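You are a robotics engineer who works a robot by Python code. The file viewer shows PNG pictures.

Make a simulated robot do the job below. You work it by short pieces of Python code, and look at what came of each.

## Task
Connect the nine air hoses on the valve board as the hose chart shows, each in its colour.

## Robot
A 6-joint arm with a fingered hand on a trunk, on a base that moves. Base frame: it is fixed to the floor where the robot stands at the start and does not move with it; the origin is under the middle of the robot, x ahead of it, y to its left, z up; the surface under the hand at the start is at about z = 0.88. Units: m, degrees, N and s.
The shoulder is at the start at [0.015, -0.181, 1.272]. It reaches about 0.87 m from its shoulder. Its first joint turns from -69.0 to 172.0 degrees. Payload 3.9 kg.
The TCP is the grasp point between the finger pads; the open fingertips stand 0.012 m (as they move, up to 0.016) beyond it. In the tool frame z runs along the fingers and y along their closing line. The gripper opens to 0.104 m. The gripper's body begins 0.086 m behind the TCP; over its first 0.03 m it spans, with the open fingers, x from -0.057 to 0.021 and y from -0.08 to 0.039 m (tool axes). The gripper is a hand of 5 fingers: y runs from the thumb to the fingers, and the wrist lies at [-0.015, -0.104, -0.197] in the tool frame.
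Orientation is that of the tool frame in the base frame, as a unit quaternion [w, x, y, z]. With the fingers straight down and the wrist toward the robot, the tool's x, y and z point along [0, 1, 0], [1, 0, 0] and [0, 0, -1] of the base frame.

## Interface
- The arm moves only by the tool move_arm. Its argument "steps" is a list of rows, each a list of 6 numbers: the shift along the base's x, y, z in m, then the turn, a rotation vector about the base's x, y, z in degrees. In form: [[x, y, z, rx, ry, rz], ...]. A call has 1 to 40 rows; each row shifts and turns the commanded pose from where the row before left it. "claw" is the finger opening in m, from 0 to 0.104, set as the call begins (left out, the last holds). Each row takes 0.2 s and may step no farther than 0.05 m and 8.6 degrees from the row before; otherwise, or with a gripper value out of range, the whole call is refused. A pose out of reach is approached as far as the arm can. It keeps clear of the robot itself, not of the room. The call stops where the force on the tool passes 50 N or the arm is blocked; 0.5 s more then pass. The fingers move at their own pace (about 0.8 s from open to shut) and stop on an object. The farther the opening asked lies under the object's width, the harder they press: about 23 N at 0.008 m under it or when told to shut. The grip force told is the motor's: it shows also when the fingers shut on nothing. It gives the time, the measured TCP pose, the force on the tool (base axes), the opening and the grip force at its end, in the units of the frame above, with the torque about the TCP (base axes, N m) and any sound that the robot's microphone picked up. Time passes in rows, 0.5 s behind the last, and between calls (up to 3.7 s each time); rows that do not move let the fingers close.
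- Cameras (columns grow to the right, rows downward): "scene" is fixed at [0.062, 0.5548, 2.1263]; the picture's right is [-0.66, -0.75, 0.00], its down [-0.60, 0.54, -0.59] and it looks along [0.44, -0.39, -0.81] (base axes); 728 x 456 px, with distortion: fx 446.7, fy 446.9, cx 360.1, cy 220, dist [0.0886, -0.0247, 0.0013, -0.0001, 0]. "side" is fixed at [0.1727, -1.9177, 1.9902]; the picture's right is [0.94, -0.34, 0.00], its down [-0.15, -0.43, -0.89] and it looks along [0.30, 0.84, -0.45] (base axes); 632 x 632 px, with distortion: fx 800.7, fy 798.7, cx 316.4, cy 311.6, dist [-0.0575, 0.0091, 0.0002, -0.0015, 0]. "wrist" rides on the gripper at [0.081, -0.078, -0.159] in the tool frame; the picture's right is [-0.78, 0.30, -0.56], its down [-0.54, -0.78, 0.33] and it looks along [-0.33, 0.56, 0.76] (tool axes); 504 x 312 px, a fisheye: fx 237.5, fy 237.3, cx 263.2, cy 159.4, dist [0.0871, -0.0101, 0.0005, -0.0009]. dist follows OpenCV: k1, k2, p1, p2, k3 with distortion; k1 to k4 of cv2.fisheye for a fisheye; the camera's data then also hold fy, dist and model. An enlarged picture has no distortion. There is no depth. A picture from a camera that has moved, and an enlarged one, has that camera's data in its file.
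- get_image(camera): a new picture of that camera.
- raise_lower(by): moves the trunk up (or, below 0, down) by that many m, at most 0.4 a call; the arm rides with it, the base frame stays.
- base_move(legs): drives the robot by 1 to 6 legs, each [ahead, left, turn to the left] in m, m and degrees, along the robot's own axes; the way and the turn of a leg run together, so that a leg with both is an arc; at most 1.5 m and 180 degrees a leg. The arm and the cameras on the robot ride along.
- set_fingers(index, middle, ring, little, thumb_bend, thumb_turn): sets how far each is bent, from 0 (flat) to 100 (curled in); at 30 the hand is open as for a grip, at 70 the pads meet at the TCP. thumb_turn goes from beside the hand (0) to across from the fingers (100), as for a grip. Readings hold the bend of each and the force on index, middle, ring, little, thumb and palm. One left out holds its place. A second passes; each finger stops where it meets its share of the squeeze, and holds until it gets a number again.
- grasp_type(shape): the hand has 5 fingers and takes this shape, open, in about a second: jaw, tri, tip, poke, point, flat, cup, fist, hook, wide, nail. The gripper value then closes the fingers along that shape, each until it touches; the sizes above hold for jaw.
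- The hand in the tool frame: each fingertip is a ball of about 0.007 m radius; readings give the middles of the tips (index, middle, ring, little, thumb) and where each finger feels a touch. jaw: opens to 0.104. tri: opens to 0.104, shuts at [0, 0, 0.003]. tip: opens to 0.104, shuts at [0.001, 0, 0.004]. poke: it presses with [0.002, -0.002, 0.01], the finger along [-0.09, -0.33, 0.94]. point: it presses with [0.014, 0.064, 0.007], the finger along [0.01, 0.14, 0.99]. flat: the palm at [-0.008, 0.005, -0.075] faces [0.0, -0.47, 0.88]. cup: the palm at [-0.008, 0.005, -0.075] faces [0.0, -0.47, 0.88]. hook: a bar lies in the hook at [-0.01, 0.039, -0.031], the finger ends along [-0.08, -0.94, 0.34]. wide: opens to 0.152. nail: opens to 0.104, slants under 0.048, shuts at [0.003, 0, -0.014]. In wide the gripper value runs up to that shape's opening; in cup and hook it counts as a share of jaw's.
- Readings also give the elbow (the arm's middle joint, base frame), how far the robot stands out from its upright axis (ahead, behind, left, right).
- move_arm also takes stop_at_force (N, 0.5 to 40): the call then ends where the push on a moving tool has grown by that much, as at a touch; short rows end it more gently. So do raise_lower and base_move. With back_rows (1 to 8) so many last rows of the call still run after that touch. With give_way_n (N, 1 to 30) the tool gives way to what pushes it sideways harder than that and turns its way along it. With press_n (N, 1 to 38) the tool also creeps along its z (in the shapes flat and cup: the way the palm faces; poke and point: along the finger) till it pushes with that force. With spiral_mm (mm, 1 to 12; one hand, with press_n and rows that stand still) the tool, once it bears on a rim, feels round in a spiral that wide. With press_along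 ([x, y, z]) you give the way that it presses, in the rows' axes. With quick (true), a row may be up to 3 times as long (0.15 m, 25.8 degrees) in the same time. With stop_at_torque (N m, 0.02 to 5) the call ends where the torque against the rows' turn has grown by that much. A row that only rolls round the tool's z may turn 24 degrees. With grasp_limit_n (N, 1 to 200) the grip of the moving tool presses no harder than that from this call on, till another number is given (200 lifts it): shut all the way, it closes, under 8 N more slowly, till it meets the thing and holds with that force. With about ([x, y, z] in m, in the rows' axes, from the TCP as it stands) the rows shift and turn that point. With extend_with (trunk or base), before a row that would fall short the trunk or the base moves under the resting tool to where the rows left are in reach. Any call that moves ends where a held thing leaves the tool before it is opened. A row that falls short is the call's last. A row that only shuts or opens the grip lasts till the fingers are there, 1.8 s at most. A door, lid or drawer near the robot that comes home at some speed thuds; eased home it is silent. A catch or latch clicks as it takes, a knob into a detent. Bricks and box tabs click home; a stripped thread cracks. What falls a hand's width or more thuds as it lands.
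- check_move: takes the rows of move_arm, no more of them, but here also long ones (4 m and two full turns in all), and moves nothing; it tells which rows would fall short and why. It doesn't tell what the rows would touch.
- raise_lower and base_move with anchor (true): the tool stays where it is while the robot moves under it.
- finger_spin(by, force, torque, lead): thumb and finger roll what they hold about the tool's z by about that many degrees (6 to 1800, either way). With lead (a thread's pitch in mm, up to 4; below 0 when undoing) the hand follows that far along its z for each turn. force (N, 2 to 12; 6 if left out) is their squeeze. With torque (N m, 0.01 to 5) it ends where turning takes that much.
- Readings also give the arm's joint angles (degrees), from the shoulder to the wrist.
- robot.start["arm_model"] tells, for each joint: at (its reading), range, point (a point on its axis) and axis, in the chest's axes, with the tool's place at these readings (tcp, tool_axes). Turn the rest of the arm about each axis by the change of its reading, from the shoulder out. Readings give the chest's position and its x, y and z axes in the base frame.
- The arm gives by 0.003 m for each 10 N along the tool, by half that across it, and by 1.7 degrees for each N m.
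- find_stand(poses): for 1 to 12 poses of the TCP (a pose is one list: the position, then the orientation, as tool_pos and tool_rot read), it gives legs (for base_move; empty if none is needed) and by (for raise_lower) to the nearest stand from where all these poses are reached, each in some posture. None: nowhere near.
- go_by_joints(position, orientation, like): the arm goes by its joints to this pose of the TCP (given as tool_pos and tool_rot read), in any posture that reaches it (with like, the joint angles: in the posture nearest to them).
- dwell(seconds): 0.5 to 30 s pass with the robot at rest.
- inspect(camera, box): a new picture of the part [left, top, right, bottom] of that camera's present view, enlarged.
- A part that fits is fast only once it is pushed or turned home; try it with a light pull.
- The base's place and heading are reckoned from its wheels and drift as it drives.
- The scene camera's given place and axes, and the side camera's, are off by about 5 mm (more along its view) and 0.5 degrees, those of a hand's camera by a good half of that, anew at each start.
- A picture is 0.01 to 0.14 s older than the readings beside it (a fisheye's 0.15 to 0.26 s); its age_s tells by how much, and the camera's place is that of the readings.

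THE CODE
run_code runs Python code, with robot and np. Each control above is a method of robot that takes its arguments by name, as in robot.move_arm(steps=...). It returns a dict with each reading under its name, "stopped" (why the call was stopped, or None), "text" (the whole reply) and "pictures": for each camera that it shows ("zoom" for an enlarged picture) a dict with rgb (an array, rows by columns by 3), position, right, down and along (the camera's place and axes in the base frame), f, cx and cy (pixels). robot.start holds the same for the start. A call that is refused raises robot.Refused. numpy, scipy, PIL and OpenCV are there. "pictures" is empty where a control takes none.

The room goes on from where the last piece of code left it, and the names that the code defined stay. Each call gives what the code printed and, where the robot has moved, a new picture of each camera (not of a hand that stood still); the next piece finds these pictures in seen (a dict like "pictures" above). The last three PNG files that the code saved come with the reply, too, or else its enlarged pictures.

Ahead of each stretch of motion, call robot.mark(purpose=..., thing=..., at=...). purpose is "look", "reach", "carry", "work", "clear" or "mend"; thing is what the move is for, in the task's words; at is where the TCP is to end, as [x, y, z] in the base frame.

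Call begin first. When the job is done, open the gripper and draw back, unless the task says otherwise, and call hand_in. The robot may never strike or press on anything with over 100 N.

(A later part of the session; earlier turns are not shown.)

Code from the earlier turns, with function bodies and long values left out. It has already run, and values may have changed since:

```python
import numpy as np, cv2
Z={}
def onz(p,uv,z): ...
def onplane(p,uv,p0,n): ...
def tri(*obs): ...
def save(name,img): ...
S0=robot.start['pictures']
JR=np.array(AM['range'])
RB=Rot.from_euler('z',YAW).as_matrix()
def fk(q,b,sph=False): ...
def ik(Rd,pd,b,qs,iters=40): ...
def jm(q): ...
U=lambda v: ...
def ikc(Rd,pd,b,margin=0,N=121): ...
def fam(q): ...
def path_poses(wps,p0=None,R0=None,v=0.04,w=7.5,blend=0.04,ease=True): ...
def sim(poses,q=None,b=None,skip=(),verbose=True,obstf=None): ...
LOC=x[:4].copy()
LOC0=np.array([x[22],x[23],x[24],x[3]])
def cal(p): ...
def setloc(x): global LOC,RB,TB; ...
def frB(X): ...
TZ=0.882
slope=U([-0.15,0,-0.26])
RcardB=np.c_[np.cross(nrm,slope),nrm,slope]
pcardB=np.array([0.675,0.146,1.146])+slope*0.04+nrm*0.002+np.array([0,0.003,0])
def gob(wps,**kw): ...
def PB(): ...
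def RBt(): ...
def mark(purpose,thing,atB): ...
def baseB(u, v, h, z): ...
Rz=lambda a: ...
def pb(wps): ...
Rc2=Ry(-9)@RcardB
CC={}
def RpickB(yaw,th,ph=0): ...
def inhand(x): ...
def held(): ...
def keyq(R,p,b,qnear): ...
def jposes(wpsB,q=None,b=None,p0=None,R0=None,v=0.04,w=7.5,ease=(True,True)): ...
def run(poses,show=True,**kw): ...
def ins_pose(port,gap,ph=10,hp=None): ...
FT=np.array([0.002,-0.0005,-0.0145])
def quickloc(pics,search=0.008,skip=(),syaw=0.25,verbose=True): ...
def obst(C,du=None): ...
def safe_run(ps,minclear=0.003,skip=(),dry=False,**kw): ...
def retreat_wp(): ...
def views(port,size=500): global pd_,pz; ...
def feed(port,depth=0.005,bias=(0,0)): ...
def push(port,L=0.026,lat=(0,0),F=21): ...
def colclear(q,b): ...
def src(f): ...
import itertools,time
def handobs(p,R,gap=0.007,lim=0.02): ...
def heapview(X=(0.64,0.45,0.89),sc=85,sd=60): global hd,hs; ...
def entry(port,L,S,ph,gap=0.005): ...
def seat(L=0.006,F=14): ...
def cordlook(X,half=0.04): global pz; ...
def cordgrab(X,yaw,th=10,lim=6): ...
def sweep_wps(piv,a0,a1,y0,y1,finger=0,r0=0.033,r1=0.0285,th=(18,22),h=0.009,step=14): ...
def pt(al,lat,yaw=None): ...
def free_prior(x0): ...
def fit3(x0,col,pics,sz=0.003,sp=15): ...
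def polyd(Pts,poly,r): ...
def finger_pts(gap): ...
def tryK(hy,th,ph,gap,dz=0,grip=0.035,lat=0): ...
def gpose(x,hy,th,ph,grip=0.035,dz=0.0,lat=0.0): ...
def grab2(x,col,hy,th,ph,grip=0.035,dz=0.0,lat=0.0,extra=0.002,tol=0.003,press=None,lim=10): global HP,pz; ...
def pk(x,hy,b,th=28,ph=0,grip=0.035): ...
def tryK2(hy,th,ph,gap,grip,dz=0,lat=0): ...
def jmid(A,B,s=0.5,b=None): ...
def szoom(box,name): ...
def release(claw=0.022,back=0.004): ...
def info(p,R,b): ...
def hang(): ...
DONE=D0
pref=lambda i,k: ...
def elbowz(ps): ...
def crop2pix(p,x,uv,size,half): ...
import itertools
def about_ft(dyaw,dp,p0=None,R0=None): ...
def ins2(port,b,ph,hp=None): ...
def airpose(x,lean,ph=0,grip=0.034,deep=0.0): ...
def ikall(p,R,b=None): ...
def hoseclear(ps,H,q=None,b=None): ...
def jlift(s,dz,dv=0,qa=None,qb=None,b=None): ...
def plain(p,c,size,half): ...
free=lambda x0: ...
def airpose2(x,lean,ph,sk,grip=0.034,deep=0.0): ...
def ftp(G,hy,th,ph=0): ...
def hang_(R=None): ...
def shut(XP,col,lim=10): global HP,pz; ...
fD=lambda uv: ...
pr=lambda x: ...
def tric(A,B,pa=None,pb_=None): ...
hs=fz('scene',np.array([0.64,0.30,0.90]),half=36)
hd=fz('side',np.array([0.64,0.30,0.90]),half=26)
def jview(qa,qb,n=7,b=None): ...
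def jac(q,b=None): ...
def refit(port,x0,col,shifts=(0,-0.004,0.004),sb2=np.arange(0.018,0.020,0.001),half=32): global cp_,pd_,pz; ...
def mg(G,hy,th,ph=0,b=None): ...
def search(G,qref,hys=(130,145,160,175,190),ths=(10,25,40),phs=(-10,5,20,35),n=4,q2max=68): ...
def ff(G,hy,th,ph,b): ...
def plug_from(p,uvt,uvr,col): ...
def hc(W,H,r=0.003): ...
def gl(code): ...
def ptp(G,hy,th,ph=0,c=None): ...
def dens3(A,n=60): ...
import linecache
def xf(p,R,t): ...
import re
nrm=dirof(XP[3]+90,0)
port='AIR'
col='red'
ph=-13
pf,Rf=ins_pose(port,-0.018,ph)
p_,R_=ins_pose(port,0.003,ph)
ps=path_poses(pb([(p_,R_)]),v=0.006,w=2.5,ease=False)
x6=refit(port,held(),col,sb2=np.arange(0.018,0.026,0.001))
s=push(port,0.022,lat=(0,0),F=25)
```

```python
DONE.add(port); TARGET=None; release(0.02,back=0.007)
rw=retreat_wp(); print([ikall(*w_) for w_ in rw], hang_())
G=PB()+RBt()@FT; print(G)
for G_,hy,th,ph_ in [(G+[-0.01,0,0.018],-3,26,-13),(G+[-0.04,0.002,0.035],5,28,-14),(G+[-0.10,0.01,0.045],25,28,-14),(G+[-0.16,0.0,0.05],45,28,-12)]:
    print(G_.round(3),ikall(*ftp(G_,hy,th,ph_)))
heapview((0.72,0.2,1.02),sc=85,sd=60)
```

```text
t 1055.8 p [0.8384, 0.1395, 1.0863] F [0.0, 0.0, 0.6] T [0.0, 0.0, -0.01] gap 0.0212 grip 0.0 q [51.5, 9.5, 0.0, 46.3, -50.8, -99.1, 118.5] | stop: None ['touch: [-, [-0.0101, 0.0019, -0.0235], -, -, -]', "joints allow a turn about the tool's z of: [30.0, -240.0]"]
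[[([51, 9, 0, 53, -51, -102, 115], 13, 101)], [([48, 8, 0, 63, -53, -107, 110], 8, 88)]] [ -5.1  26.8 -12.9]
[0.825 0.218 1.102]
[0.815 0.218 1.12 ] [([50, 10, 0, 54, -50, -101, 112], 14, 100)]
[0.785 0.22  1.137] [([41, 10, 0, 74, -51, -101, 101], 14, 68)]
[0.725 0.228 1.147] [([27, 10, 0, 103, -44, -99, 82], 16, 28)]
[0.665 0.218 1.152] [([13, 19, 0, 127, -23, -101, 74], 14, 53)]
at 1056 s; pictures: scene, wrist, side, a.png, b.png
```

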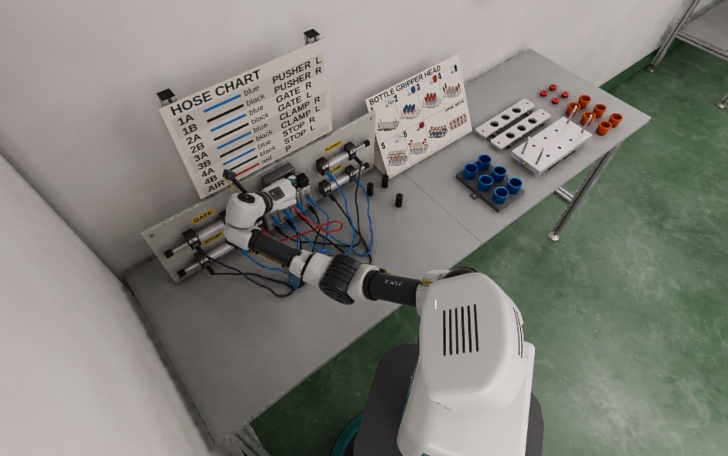

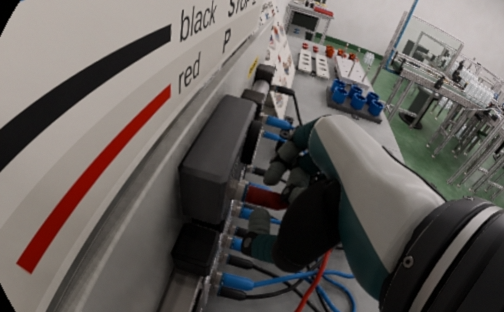

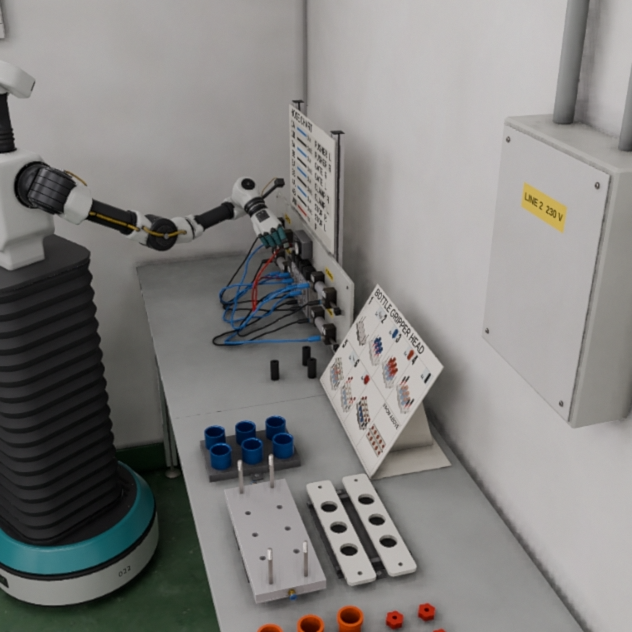

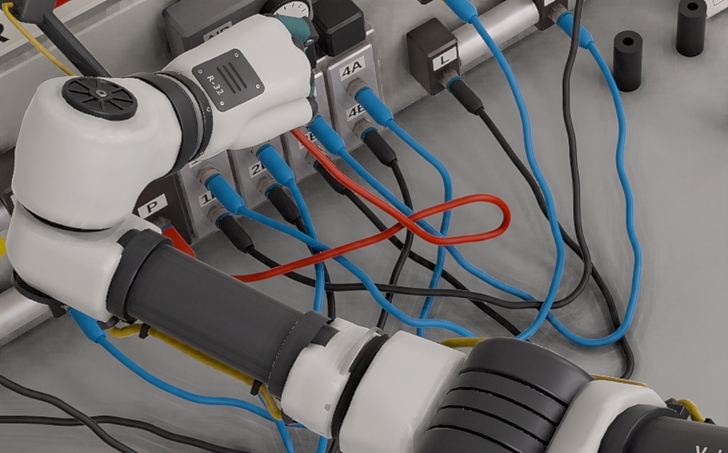

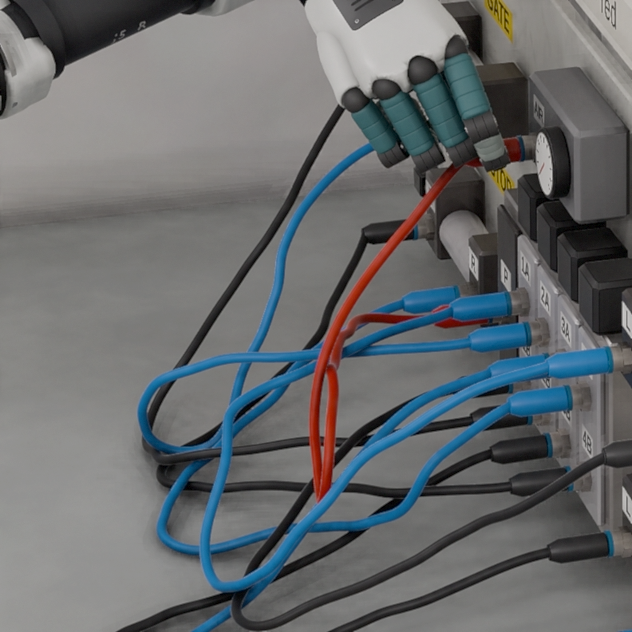

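```python
w=[ftp(G+[-0.01,0,0.018],-4,27,-13),ftp(G+[-0.04,0.002,0.035],5,28,-14),ftp(G+[-0.10,0.01,0.048],25,28,-14),ftp(G+[-0.16,0.0,0.055],45,28,-12)]
mark('clear','draw back from the red hose',w[-1][0])
a=path_poses(pb(w[:2]),v=0.015,w=6); b=jposes(w[2:],p0=a[-1][0],R0=a[-1][1],ease=(False,True))
print(safe_run(a+b,skip=('plugs',)))
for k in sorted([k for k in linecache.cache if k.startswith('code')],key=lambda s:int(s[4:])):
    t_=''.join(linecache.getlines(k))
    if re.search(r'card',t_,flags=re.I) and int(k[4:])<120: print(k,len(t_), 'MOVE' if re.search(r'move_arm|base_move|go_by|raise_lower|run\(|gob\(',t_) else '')
```

```text
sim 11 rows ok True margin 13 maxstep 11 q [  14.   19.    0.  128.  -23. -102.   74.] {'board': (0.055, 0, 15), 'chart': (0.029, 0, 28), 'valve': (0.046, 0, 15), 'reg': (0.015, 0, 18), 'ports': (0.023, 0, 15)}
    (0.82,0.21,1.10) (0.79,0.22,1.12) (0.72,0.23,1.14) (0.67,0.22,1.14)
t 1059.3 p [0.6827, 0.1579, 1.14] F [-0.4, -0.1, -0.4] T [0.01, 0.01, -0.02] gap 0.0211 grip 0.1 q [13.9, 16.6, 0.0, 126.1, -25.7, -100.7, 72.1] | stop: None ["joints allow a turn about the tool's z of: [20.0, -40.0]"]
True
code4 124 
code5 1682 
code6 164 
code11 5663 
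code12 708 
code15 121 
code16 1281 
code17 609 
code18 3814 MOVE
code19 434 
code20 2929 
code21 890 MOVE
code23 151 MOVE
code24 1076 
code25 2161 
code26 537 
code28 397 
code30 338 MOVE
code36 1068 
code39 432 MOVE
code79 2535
at 1059 s; pictures: scene, wrist, side
```

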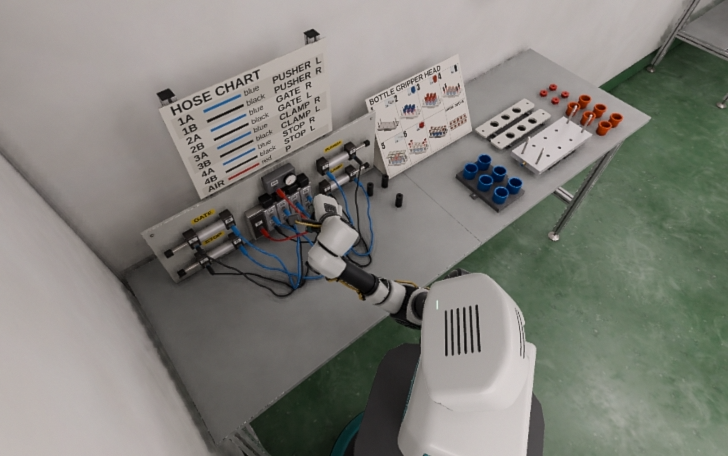

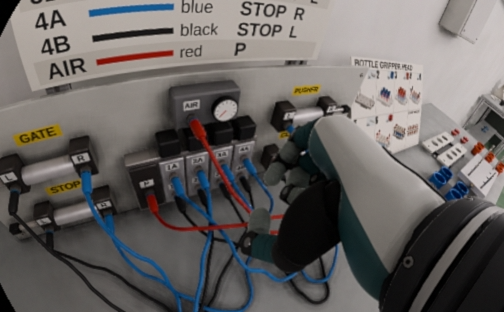

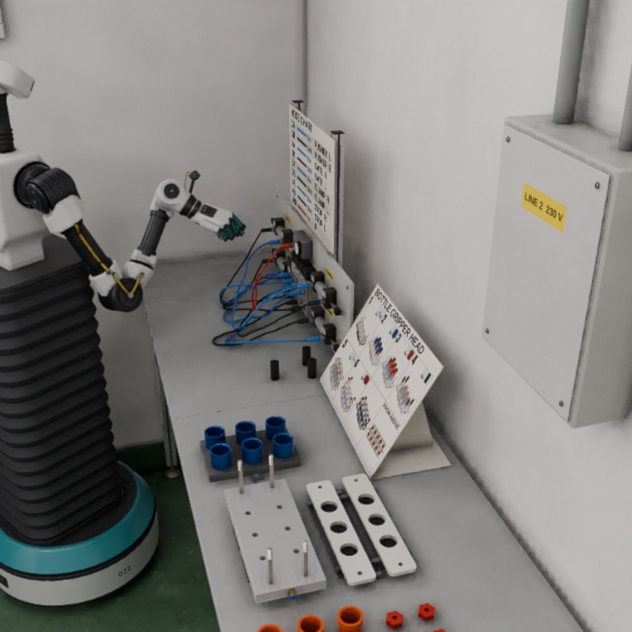

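```python
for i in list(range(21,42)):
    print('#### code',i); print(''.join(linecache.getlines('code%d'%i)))
save('a.png',S0['scene']['rgb']); save('b.png',S0['side']['rgb'])
```

```text
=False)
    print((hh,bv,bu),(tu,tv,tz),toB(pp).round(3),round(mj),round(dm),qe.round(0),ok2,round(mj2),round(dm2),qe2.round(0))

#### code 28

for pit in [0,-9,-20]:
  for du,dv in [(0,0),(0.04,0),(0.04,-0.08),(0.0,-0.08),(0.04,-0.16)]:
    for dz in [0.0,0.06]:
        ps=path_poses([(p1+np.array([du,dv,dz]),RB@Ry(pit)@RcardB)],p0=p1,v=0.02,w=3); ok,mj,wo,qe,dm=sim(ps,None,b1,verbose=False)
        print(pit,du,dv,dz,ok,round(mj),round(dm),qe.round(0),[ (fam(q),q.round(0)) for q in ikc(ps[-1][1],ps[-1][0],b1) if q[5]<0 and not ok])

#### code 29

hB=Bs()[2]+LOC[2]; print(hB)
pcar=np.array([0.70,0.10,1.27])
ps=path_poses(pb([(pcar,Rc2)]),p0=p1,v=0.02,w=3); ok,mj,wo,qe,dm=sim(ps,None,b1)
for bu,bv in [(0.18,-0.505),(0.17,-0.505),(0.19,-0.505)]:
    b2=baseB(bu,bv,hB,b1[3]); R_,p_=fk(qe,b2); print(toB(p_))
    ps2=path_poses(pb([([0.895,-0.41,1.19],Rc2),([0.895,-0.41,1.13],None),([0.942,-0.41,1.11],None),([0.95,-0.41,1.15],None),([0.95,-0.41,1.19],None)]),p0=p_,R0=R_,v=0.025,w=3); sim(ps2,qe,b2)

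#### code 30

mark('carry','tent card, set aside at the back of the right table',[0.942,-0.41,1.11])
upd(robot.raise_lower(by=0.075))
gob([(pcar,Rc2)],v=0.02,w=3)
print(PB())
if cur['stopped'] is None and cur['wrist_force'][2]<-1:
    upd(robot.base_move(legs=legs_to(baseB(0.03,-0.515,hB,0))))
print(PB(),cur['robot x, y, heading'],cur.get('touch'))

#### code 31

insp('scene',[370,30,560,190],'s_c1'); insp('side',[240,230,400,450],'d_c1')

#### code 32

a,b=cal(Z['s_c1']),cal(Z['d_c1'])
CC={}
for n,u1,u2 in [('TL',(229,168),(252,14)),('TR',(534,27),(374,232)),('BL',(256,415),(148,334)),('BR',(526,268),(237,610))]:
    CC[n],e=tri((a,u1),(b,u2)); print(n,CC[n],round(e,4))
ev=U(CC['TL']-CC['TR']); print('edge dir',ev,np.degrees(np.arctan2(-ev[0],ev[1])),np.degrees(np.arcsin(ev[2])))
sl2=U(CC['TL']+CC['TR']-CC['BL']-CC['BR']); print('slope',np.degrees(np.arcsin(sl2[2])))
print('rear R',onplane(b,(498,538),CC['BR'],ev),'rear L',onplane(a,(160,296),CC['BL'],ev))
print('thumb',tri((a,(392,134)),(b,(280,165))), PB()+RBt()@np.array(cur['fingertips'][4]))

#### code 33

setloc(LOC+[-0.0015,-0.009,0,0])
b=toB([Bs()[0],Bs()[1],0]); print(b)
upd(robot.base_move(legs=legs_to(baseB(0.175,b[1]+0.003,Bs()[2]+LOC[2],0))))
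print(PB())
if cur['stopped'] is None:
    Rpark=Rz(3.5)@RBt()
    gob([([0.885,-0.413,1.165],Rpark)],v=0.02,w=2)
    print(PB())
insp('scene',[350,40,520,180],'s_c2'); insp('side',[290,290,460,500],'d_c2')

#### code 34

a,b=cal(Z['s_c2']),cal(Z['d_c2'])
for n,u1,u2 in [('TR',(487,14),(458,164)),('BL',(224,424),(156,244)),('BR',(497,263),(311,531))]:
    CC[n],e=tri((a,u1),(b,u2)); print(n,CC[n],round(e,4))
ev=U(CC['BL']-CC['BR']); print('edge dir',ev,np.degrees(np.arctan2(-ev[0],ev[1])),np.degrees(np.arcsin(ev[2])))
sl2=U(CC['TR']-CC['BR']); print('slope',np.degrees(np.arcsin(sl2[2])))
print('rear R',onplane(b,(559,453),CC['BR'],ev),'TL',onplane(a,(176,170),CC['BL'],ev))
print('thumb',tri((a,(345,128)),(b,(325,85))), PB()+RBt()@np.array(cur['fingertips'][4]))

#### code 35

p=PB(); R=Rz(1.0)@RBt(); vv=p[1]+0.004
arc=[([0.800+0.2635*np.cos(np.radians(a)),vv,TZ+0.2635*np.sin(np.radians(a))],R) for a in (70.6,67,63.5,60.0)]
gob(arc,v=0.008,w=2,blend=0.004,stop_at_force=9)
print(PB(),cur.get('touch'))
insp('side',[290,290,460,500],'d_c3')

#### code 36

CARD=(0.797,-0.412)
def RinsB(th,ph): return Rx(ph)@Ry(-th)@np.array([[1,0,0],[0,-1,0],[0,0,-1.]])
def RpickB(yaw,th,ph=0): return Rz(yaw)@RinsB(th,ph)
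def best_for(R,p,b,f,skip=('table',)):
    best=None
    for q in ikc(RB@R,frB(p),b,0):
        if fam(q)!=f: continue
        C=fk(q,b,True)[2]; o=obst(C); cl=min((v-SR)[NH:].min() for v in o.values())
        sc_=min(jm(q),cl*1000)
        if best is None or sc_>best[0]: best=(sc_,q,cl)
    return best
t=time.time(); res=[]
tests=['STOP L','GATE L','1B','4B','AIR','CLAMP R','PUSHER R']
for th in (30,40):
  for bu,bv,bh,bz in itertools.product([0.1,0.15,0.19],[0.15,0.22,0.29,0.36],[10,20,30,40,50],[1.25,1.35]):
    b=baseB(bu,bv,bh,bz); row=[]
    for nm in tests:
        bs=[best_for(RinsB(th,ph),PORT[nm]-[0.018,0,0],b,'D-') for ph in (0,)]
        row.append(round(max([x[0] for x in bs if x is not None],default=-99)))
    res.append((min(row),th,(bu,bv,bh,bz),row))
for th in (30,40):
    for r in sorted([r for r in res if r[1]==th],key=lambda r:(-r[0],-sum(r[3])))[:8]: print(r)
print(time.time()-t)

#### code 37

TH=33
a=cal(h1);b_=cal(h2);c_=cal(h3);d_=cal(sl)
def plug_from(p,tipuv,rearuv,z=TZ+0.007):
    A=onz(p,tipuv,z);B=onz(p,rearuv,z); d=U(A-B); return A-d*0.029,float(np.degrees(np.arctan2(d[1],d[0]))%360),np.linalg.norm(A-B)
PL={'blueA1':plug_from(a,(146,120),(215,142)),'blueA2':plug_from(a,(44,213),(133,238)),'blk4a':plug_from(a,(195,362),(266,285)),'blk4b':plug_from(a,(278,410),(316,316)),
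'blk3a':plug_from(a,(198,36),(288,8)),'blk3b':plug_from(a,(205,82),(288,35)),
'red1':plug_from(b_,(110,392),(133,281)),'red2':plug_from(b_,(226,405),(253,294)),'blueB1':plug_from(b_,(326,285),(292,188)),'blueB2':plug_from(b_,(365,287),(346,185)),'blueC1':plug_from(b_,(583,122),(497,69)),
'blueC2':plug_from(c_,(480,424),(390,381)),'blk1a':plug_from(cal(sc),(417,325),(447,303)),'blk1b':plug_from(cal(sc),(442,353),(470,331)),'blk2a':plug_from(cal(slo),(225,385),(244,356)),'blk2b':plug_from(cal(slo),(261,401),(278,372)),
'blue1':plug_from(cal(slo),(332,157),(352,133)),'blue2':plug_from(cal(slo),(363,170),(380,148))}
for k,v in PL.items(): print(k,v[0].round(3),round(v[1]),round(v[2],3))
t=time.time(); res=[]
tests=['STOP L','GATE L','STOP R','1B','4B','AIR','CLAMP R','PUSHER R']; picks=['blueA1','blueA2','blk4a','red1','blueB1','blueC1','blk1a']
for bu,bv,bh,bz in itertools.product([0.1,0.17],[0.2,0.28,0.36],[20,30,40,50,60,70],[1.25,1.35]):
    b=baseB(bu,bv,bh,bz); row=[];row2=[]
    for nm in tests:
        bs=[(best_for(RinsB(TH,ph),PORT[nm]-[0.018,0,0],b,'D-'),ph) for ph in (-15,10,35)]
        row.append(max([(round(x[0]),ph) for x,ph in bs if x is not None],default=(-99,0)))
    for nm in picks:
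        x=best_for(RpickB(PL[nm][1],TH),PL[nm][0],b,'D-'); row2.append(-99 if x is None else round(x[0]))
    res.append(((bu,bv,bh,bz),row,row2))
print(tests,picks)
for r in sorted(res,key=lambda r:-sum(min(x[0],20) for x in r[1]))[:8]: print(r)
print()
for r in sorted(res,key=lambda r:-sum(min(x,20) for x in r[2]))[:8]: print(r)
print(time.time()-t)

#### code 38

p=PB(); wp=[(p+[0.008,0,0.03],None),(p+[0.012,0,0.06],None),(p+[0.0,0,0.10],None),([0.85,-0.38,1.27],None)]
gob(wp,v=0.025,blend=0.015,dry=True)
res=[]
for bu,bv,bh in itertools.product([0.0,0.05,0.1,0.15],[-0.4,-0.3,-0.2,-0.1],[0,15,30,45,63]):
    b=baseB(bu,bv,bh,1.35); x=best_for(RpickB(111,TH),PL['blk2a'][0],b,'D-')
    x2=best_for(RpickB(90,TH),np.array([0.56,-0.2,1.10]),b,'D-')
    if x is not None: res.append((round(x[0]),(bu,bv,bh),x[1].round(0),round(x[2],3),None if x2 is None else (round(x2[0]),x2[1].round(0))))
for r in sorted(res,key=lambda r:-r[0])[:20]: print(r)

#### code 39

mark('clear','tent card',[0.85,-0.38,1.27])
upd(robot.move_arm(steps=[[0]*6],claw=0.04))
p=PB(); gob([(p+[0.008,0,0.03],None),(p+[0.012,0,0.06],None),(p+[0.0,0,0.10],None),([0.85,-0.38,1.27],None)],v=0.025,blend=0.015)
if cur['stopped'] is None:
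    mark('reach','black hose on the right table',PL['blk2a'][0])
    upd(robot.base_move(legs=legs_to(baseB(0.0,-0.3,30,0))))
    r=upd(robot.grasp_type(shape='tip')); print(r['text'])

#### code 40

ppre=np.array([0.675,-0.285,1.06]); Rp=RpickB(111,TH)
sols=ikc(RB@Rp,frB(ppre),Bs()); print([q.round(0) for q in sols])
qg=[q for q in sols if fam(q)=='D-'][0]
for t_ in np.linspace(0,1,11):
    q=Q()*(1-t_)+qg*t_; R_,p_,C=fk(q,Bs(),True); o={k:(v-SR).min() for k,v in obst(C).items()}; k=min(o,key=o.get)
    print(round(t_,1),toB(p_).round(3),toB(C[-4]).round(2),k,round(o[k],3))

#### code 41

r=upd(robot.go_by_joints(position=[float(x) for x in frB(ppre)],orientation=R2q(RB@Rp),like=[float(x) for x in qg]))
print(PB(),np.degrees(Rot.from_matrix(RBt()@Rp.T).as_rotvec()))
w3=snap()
at 1059 s; pictures: a.png, b.png
```

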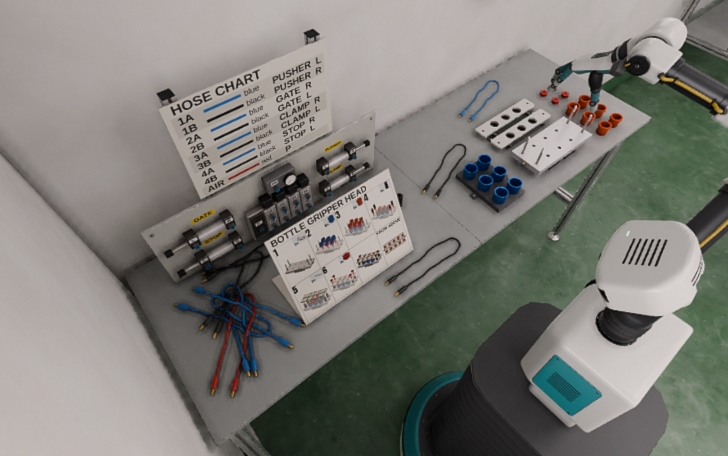

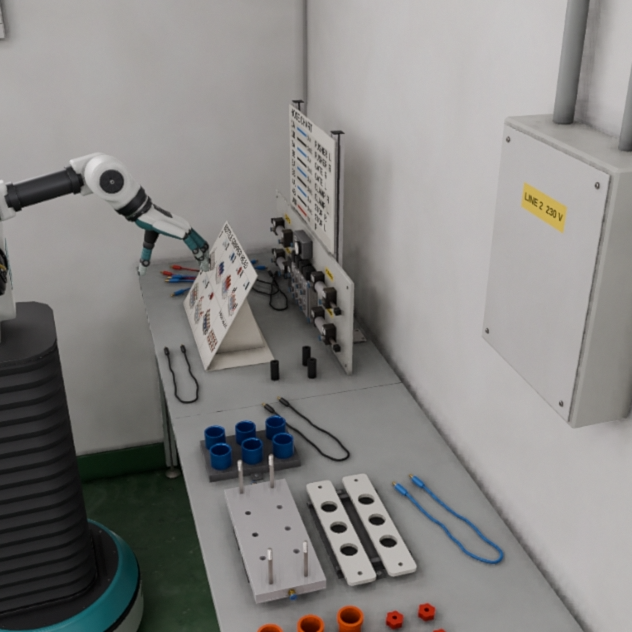

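```python
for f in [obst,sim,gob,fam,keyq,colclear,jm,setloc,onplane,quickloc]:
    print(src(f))
print(pcardB,RcardB,Rc2,CC,LOC,LOC0)
heapview((0.88,-0.41,1.0),sc=90,sd=110)
```

```text
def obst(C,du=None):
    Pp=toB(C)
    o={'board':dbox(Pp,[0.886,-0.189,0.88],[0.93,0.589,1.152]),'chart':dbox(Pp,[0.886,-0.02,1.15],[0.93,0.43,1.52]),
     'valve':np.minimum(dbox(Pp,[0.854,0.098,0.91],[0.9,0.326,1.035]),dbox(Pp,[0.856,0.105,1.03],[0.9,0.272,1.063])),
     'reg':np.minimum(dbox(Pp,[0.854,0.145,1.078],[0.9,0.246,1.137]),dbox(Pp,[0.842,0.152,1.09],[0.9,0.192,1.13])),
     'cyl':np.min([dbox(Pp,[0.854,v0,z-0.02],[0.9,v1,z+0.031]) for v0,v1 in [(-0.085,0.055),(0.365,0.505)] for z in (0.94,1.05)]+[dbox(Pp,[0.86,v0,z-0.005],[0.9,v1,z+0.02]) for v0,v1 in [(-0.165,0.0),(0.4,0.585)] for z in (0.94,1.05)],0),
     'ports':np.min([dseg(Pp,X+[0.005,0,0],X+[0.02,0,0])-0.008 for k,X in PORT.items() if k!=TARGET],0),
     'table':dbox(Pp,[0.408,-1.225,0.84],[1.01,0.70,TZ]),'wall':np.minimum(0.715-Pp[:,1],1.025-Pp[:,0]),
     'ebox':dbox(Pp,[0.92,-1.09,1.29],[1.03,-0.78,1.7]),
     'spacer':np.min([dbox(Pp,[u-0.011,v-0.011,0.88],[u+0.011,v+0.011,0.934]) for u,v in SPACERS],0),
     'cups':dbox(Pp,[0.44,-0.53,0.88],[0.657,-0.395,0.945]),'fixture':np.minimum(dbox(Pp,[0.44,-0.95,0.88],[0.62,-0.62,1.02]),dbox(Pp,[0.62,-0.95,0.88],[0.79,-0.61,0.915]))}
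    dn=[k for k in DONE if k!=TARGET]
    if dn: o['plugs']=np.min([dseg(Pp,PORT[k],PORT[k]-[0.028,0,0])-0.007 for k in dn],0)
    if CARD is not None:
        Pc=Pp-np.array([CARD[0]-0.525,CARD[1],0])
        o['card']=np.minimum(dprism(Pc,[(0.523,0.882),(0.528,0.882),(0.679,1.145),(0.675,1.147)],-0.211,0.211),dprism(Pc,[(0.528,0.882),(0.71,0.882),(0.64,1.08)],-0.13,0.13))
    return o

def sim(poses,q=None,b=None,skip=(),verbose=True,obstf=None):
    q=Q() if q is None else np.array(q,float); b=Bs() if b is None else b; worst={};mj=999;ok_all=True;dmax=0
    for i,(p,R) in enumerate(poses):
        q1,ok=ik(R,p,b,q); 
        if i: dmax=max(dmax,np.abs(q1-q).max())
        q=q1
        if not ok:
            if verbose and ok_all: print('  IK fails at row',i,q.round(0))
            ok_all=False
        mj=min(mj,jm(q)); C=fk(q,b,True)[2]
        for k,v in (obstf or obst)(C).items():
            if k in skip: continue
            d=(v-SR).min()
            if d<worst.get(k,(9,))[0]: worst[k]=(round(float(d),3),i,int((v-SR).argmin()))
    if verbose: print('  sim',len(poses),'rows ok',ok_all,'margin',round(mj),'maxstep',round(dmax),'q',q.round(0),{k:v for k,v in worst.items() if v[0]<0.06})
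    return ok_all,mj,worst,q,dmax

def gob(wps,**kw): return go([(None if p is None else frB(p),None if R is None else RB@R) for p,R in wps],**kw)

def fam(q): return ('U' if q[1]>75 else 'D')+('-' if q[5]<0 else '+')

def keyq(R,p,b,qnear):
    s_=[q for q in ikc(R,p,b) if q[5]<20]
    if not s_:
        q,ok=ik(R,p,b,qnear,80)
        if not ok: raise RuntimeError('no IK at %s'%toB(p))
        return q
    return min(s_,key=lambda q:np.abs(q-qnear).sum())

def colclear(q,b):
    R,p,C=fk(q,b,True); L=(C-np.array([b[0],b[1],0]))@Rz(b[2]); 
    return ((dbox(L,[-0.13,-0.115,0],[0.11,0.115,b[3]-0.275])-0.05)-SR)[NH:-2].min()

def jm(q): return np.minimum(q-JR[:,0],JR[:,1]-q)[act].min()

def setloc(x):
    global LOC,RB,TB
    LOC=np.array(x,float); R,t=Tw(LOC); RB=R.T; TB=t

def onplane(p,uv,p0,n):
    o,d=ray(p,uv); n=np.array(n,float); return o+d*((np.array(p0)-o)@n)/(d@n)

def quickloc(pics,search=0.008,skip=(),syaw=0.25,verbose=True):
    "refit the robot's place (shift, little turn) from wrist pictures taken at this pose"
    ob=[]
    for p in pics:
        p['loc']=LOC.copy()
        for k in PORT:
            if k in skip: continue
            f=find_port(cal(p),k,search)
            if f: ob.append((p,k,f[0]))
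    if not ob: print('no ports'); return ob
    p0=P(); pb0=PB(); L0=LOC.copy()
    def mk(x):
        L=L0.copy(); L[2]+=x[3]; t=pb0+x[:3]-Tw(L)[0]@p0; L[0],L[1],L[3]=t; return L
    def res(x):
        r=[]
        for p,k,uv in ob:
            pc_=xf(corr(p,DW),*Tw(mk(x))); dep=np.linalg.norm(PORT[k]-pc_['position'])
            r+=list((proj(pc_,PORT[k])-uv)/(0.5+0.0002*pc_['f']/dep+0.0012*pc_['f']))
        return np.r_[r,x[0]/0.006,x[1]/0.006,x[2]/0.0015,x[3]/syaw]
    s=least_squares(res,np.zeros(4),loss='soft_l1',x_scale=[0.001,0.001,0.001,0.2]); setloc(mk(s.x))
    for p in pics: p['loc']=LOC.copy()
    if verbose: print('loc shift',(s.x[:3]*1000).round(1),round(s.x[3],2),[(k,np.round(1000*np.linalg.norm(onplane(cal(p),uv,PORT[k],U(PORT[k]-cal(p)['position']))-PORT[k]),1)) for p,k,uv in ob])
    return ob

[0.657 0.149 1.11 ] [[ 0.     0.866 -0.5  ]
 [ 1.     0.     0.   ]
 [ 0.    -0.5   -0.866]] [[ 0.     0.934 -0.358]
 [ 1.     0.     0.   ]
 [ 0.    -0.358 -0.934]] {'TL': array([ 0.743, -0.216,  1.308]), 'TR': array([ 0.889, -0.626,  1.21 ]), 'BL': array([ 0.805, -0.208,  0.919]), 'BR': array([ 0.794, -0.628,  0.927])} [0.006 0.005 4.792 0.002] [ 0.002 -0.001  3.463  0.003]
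at 1059 s; pictures: a.png, b.png
```

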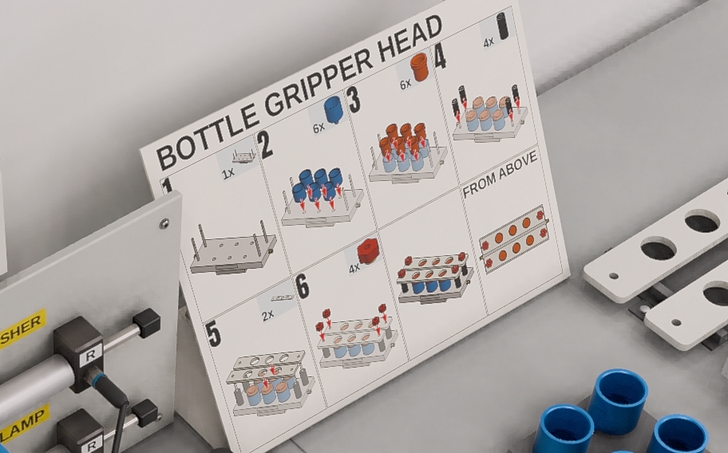

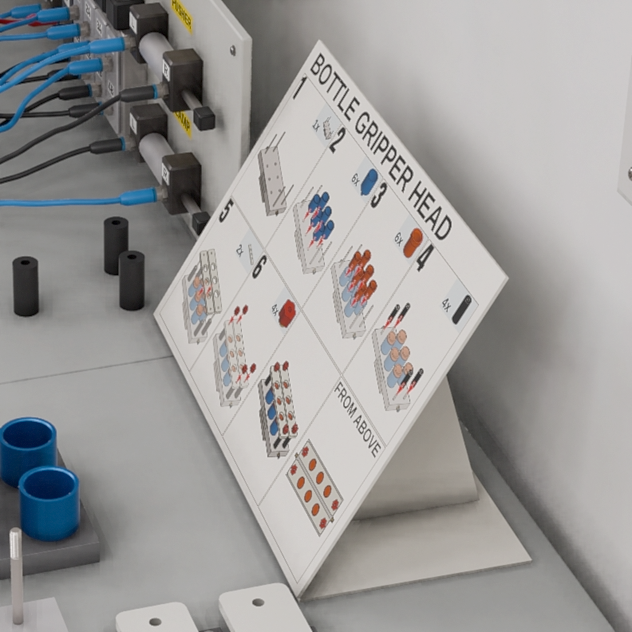

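```python
cs,cd=cal(hs),cal(hd)
KC={}
for n_,u1,u2 in [('TL',(140,148),(320,40)),('BR',(569,277),(297,600))]:
    KC[n_],e=tri((cs,u1),(cd,u2)); print(n_,KC[n_].round(4),round(e,4))
print('BL',onz(cd,(154,316),TZ+0.002).round(4),'rear R',onz(cd,(531,562),TZ+0.003).round(4),'strut foot',onz(cd,(479,499),TZ+0.003).round(4))
print('TR',onz(cd,(509,279),KC['TL'][2]).round(4))
s0,d0=cal(S0['scene']),cal(S0['side'])
for n_,u1,u2 in [('TL',(264,241),(225.5,221)),('TR',(388.5,167.5),(257,274)),('BR',(413,250),(205.5,370))]:
    X_,e=tri((s0,u1),(d0,u2)); print('orig',n_,X_.round(4),round(e,4))
print('orig rear R',onz(d0,(274,360),TZ+0.003).round(4),'BL',onz(s0,(306,326),TZ+0.002).round(4))
heapview((0.66,0.14,0.93),sc=95,sd=75)
print([k for k in Z])
```

```text
TL [ 0.954 -0.201  1.147] 0.0001
BR [ 0.792 -0.615  0.885] 0.0002
BL [ 0.805 -0.194  0.884] rear R [ 0.982 -0.623  0.885] strut foot [ 0.977 -0.537  0.885]
TR [ 0.943 -0.623  1.147]
orig TL [0.675 0.354 1.147] 0.0038
orig TR [ 0.674 -0.065  1.15 ] 0.0005
orig BR [ 0.525 -0.062  0.886] 0.0012
orig rear R [ 0.715 -0.059  0.885] BL [0.525 0.357 0.884]
['s_valve', 'd_board', 'd_board2', 's_right', 's_left', 'd_left', 'd_right', 's_card', 's_loose', 'd_arm', 's_arm', 'w_card', 's_heap1', 's_heap2', 's_heap3', 'd_rt', 'd_cardbase', 's_rt', 'w1a', 'w1b', 'w1c', 'w2a', 's_c1', 'd_c1', 's_c2', 'd_c2', 'd_c3', 'w3a', 'w3b', 's_L', 's_R', 'wz', 'd_p', 's_t', 'd_t', 'loc', 'w_t', 'loc2', 'heap1', 'a', 'w1', 't1', 't2', 't3', 'tA', 'tB', 'tB2', 'tB3', 'tW', 'w2', 'w']
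at 1059 s; pictures: a.png, b.png
```

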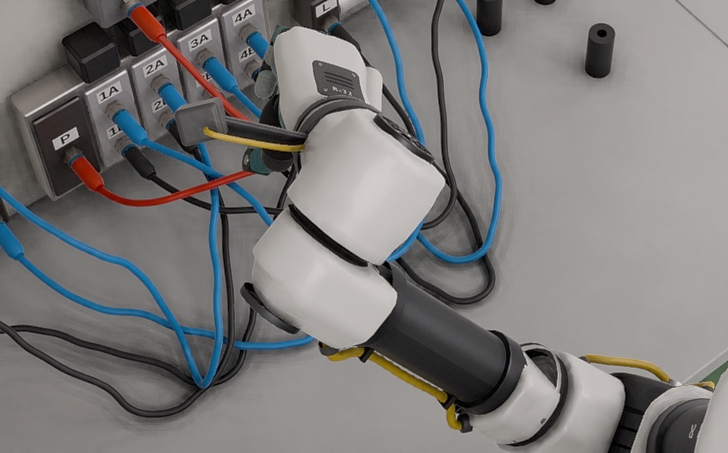

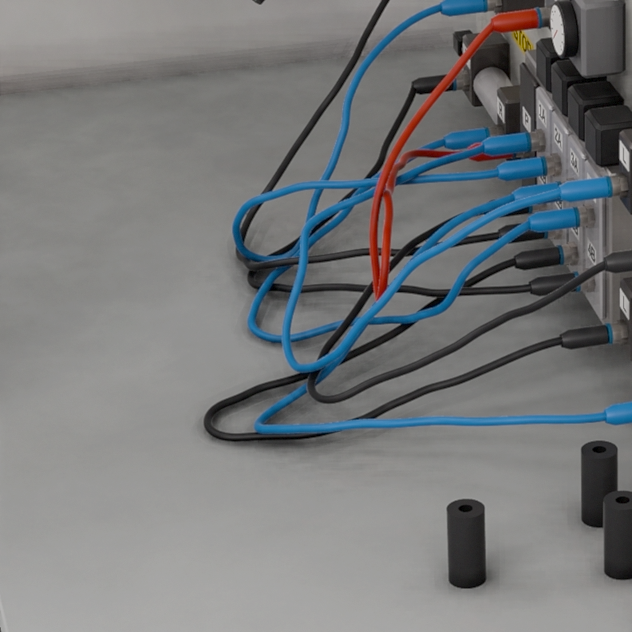

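```python
cs,cd=cal(hs),cal(hd)
print('black loop front',onz(cd,(205,422),0.885).round(4),onz(cs,(478,303),0.885).round(4),onz(cs,(490,292),0.885).round(4),'blue',tri((cs,(478,258)),(cd,(258,425))))
def ikU(p,R,b): 
    s_=[q for q in ikc(RB@R,frB(p),b,2) if q[5]<0 and q[1]>75]
    return max(s_,key=jm) if s_ else None
def sU(p,R,b):
    q=ikU(p,R,b); return None if q is None else (round(jm(q)),round(colclear(q,b)*1000),round(q[3]))
Rg=Rz(-1.5)@Rc2; pg=np.array([0.9485,-0.412,1.147])+slope*0.04+nrm*0 if False else None
slope_=U([-0.15,0,-0.26]); nrm_=np.array([-slope_[2],0,slope_[0]])
pg=np.array([0.9485,-0.412,1.147])+Rz(-1.5)@(slope_*0.04+nrm_*0.002+np.array([0,0.003,0])); print(pg)
for bb in [(0.175,-0.518,63),(0.16,-0.50,63),(0.18,-0.48,55),(0.17,-0.52,70)]:
    b=baseB(*bb,1.346); print(bb,sU(pg,Rg,b),sU(pg+[0.012,0,0.06],Rg,b),sU([0.85,-0.40,1.27],Rg,b),sU([0.885,-0.413,1.165],Rg,b),sU([0.74,-0.40,1.27],Rc2,b),sU([0.70,-0.39,1.27],Rc2,b))
print()
for bb in itertools.product([-0.05,-0.10,-0.16],[-0.05,0.04,0.12],[45,63]):
    b=baseB(*bb,1.346)
    print(bb,sU([0.47,0.149,1.27],Rc2,b),sU([0.456,0.149,1.12],Rc2,b),sU([0.503,0.149,1.11],Rc2,b),'| push',[sU([u_,0.149,0.915],RpickB(90,0,-10),b) for u_ in (0.35,0.49)])
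```

```text
black loop front [0.572 0.093 0.885] [0.569 0.094 0.885] [0.571 0.079 0.885] blue (array([0.602, 0.068, 0.89 ]), np.float64(0.0017573123034369822))
[ 0.93  -0.409  1.111]
(0.175, -0.518, 63) (21, 349, 71) (18, 356, 65) (23, 388, 92) (31, 366, 89) (25, 368, 118) (19, 380, 125)
(0.16, -0.5, 63) (20, 346, 67) (19, 352, 59) (26, 384, 89) (33, 363, 86) None None
(0.18, -0.48, 55) (10, 341, 69) (9, 348, 62) (11, 395, 91) (17, 372, 88) (19, 401, 118) (14, 392, 125)
(0.17, -0.52, 70) (42, 344, 76) (36, 356, 71) None None None None

(-0.05, -0.05, 45) None None None | push [None, None]
(-0.05, -0.05, 63) None (14, 289, 126) (15, 317, 117) | push [None, None]
(-0.05, 0.04, 45) None None None | push [None, None]
(-0.05, 0.04, 63) None None None | push [None, None]
(-0.05, 0.12, 45) (3, 390, 124) (11, 265, 133) (19, 292, 124) | push [None, None]
(-0.05, 0.12, 63) None None None | push [None, None]
(-0.1, -0.05, 45) None None None | push [None, None]
(-0.1, -0.05, 63) (4, 408, 106) (15, 325, 116) (14, 357, 106) | push [None, None]
(-0.1, 0.04, 45) None None None | push [None, None]
(-0.1, 0.04, 63) (18, 353, 118) None None | push [None, None]
(-0.1, 0.12, 45) (3, 413, 113) (18, 300, 123) (13, 332, 112) | push [None, None]
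(-0.1, 0.12, 63) None None None | push [None, None]
(-0.16, -0.05, 45) None None None | push [None, None]
(-0.16, -0.05, 63) (5, 397, 92) (14, 372, 103) (11, 360, 91) | push [None, None]
(-0.16, 0.04, 45) None None None | push [None, None]
(-0.16, 0.04, 63) (32, 376, 105) None (42, 344, 102) | push [None, None]
(-0.16, 0.12, 45) None (11, 350, 109) (5, 363, 96) | push [None, None]
(-0.16, 0.12, 63) None None None | push [None, None]
at 1059 s; pictures: none, as the robot has not moved
```

```python
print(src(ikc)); print(JR)
SEEDU=[np.array(x_,float) for x_ in ([-45,126,0,70,124,-46,49],[-20,124,0,96,115,-64,72],[-20,110,0,115,125,-50,50],[-40,100,0,110,130,-30,30],[0,95,0,100,100,-70,40],[-10,70,0,110,90,-60,40])]
def ikU(p,R,b,seeds=SEEDU):
    out=[]
    for q_ in seeds:
        q,ok=ik(RB@R,frB(p),b,q_,60)
        if ok and q[5]<0 and not any(np.abs(q-o_).max()<2 for o_ in out): out.append(q)
    return out
def sU(p,R,b): return [(q.round(0).astype(int).tolist(),round(jm(q))) for q in ikU(p,R,b)]
for bb in [(0.175,-0.518,63),(0.17,-0.52,70)]:
    b=baseB(*bb,1.346); print(bb)
    for p_,R_ in [(pg,Rg),([0.85,-0.40,1.27],Rg),([0.885,-0.413,1.165],Rg),([0.74,-0.40,1.27],Rc2),([0.70,-0.39,1.27],Rc2)]: print('   ',np.round(p_,3),sU(p_,R_,b))
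for bb in [(-0.10,0.04,63),(-0.16,0.04,63),(-0.12,0.04,70),(-0.12,0.08,63)]:
    b=baseB(*bb,1.346); print(bb)
    for p_,R_ in [([0.47,0.149,1.27],Rc2),([0.456,0.149,1.12],Rc2),([0.503,0.149,1.11],Rc2)]: print('   ',np.round(p_,3),sU(p_,R_,b))
    for ph_ in (10,-10):
        for u_ in (0.35,0.49): print('    push',ph_,u_,sU([u_,0.149,0.915],RpickB(90,0,ph_),b),ikall(np.array([u_,0.149,0.915]),RpickB(90,0,ph_),b))
print(hang_(Rc2))
```

```text
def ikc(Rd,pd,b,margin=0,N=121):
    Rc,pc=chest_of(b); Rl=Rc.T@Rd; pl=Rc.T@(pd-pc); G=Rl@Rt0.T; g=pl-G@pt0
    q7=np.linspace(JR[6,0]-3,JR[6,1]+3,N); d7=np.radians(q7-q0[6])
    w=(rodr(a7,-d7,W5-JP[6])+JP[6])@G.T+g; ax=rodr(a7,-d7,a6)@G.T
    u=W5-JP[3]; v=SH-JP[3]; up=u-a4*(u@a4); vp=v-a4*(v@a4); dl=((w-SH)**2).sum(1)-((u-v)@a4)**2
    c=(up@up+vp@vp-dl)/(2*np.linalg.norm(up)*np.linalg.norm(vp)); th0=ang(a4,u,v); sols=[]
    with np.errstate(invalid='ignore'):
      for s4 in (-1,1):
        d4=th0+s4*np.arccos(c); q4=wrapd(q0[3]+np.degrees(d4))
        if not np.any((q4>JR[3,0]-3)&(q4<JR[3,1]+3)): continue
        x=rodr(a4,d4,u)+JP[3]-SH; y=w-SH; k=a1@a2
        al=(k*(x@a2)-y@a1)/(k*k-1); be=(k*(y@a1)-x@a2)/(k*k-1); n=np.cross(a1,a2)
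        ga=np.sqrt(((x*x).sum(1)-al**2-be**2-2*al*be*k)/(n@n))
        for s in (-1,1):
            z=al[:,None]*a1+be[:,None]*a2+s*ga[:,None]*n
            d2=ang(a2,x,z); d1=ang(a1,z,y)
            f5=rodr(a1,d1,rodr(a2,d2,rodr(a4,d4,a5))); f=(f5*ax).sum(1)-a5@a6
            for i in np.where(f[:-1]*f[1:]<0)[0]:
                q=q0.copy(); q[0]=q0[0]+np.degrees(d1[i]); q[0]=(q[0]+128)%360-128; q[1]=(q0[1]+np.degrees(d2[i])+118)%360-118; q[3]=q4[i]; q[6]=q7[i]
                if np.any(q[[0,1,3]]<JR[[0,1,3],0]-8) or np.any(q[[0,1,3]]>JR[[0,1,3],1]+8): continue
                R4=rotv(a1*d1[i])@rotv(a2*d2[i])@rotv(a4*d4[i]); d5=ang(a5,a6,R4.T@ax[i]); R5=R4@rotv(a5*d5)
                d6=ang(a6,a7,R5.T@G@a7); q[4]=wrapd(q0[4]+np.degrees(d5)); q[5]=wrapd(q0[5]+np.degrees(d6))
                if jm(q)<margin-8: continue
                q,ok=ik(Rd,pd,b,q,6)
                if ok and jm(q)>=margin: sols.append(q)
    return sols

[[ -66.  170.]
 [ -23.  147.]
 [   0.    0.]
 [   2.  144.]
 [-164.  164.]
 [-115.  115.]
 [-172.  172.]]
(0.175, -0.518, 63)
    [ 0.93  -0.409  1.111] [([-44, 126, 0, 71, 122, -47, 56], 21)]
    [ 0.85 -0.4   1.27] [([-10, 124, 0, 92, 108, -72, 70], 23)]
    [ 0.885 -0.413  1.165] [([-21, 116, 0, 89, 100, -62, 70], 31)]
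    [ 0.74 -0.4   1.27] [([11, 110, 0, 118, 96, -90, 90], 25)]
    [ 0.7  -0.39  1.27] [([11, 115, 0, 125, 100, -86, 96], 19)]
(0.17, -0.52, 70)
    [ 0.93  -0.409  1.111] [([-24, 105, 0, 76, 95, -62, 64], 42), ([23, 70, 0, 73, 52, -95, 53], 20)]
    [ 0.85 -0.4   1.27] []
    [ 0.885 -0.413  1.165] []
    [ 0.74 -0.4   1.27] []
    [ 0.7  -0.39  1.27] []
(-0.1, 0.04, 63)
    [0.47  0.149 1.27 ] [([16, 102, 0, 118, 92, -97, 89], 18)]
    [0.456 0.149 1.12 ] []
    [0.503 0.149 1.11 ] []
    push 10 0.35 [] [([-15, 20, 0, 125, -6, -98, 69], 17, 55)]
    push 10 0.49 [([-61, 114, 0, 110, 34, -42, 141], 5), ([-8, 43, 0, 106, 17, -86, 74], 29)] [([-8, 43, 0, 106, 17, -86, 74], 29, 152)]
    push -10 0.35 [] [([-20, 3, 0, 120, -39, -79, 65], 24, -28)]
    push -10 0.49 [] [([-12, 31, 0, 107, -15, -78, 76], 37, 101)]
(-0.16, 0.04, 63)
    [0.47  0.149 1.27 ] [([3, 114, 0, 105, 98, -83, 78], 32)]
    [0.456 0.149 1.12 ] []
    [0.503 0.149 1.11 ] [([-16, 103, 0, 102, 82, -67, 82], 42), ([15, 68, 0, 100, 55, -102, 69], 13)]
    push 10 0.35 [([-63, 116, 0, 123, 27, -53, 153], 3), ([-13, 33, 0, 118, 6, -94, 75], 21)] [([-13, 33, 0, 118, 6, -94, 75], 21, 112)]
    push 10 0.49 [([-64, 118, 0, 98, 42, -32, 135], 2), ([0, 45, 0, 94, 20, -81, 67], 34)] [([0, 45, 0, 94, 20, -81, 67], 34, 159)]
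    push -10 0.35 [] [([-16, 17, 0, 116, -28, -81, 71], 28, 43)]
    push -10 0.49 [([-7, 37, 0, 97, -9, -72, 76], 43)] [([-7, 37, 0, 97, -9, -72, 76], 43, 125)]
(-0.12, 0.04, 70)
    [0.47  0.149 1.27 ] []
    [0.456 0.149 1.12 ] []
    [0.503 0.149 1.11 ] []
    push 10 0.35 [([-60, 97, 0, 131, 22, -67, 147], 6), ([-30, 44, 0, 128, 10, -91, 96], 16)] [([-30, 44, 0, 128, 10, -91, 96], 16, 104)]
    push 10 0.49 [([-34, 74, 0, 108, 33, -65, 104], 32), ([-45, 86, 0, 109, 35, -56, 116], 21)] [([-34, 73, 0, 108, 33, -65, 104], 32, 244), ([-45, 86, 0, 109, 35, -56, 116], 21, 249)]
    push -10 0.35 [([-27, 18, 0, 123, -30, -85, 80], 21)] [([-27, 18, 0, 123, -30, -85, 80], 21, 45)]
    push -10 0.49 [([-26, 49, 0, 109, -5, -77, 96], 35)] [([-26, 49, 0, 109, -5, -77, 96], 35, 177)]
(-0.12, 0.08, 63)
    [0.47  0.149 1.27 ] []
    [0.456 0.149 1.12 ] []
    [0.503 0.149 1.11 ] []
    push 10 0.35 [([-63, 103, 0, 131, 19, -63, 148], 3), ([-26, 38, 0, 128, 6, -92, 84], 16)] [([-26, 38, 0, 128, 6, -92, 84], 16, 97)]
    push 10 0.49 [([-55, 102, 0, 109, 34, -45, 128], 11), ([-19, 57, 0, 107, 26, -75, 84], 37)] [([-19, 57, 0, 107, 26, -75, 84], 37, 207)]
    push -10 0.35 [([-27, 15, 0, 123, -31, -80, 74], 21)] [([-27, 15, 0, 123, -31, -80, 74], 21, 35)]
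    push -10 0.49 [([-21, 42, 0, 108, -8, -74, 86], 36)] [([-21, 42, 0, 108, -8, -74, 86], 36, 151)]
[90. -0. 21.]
at 1059 s; pictures: none, as the robot has not moved
```

```python
def track(wps,q,b,p0=None,R0=None,v=0.02,w=3):
    R_,p_=fk(q,b); ps=path_poses(pb(wps),p0=p_ if p0 is None else p0,R0=R_ if R0 is None else R0,v=v,w=w,blend=0.015); qs=[];okk=True
    for p,R in ps:
        q1,ok=ik(R,p,b,q,30)
        if not ok or np.abs(q1-q).max()>14: return False,-1,q,None
        q=q1; qs.append(q)
    qs=np.array(qs); return True,min(jm(x_) for x_ in qs),q,qs
t0=time.time(); res=[]
for bb in itertools.product([-0.08,-0.14,-0.20],[-0.06,-0.01,0.04],[56,63]):
    b=baseB(*bb,1.346); s_=[q for q in ikU([0.47,0.149,1.27],Rc2,b,SEEDU[1:3]) if q[1]>90]
    if not s_: continue
    ok,m1,q1,_=track([([0.456,0.149,1.12],Rc2),([0.503,0.149,1.11],Rc2),([0.505,0.149,1.19],Rc2)],s_[0],b)
    if not ok: print(bb,'setdown fails'); continue
    best=[]
    for hy,th,ph_ in [(90,0,21),(90,0,12),(90,12,15),(100,12,15),(90,-10,15),(80,0,15),(100,0,15)]:
        Rp=RpickB(hy,th,ph_); ok,m2,q2,qs=track([([0.41,0.149,1.18],None),([0.33,0.149,1.02],Rp),([0.33,0.149,0.915],Rp),([0.49,0.149,0.915],Rp)],q1,b)
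        if ok: best.append((round(m2),(hy,th,ph_),int(qs[:,1].min())))
    print(bb,round(jm(s_[0])),round(m1),q1.round(0),sorted(best,reverse=True)[:4])
print(time.time()-t0)
```

```text
(-0.08, -0.06, 63) 0 1 [-24. 139.   0. 107. 111. -51.  90.] []
(-0.08, -0.01, 63) 17 18 [-11. 120.   0. 114.  95. -67.  93.] [(1, (90, 0, 21), 115)]
(-0.08, 0.04, 56) 11 12 [-15. 127.   0. 116.  99. -59.  89.] [(0, (90, 0, 21), 118)]
(-0.08, 0.04, 63) setdown fails
(-0.14, -0.06, 63) 3 4 [-31. 140.   0.  92. 120. -51.  76.] []
(-0.14, -0.01, 63) 16 17 [-20. 125.   0. 100. 104. -60.  81.] [(0, (90, 12, 15), 84)]
(-0.14, 0.04, 56) 10 11 [-23. 132.   0. 101. 109. -53.  76.] []
(-0.14, 0.04, 63) setdown fails
(-0.2, -0.06, 63) 3 3 [-42. 142.   0.  72. 134. -52.  59.] []
(-0.2, -0.01, 63) 13 14 [-32. 132.   0.  82. 118. -55.  65.] []
(-0.2, 0.04, 56) 8 8 [-35. 138.   0.  82. 125. -51.  59.] []
(-0.2, 0.04, 63) 27 28 [-19. 118.   0.  89. 102. -64.  68.] []
8.37480115890503
at 1059 s; pictures: none, as the robot has not moved
```

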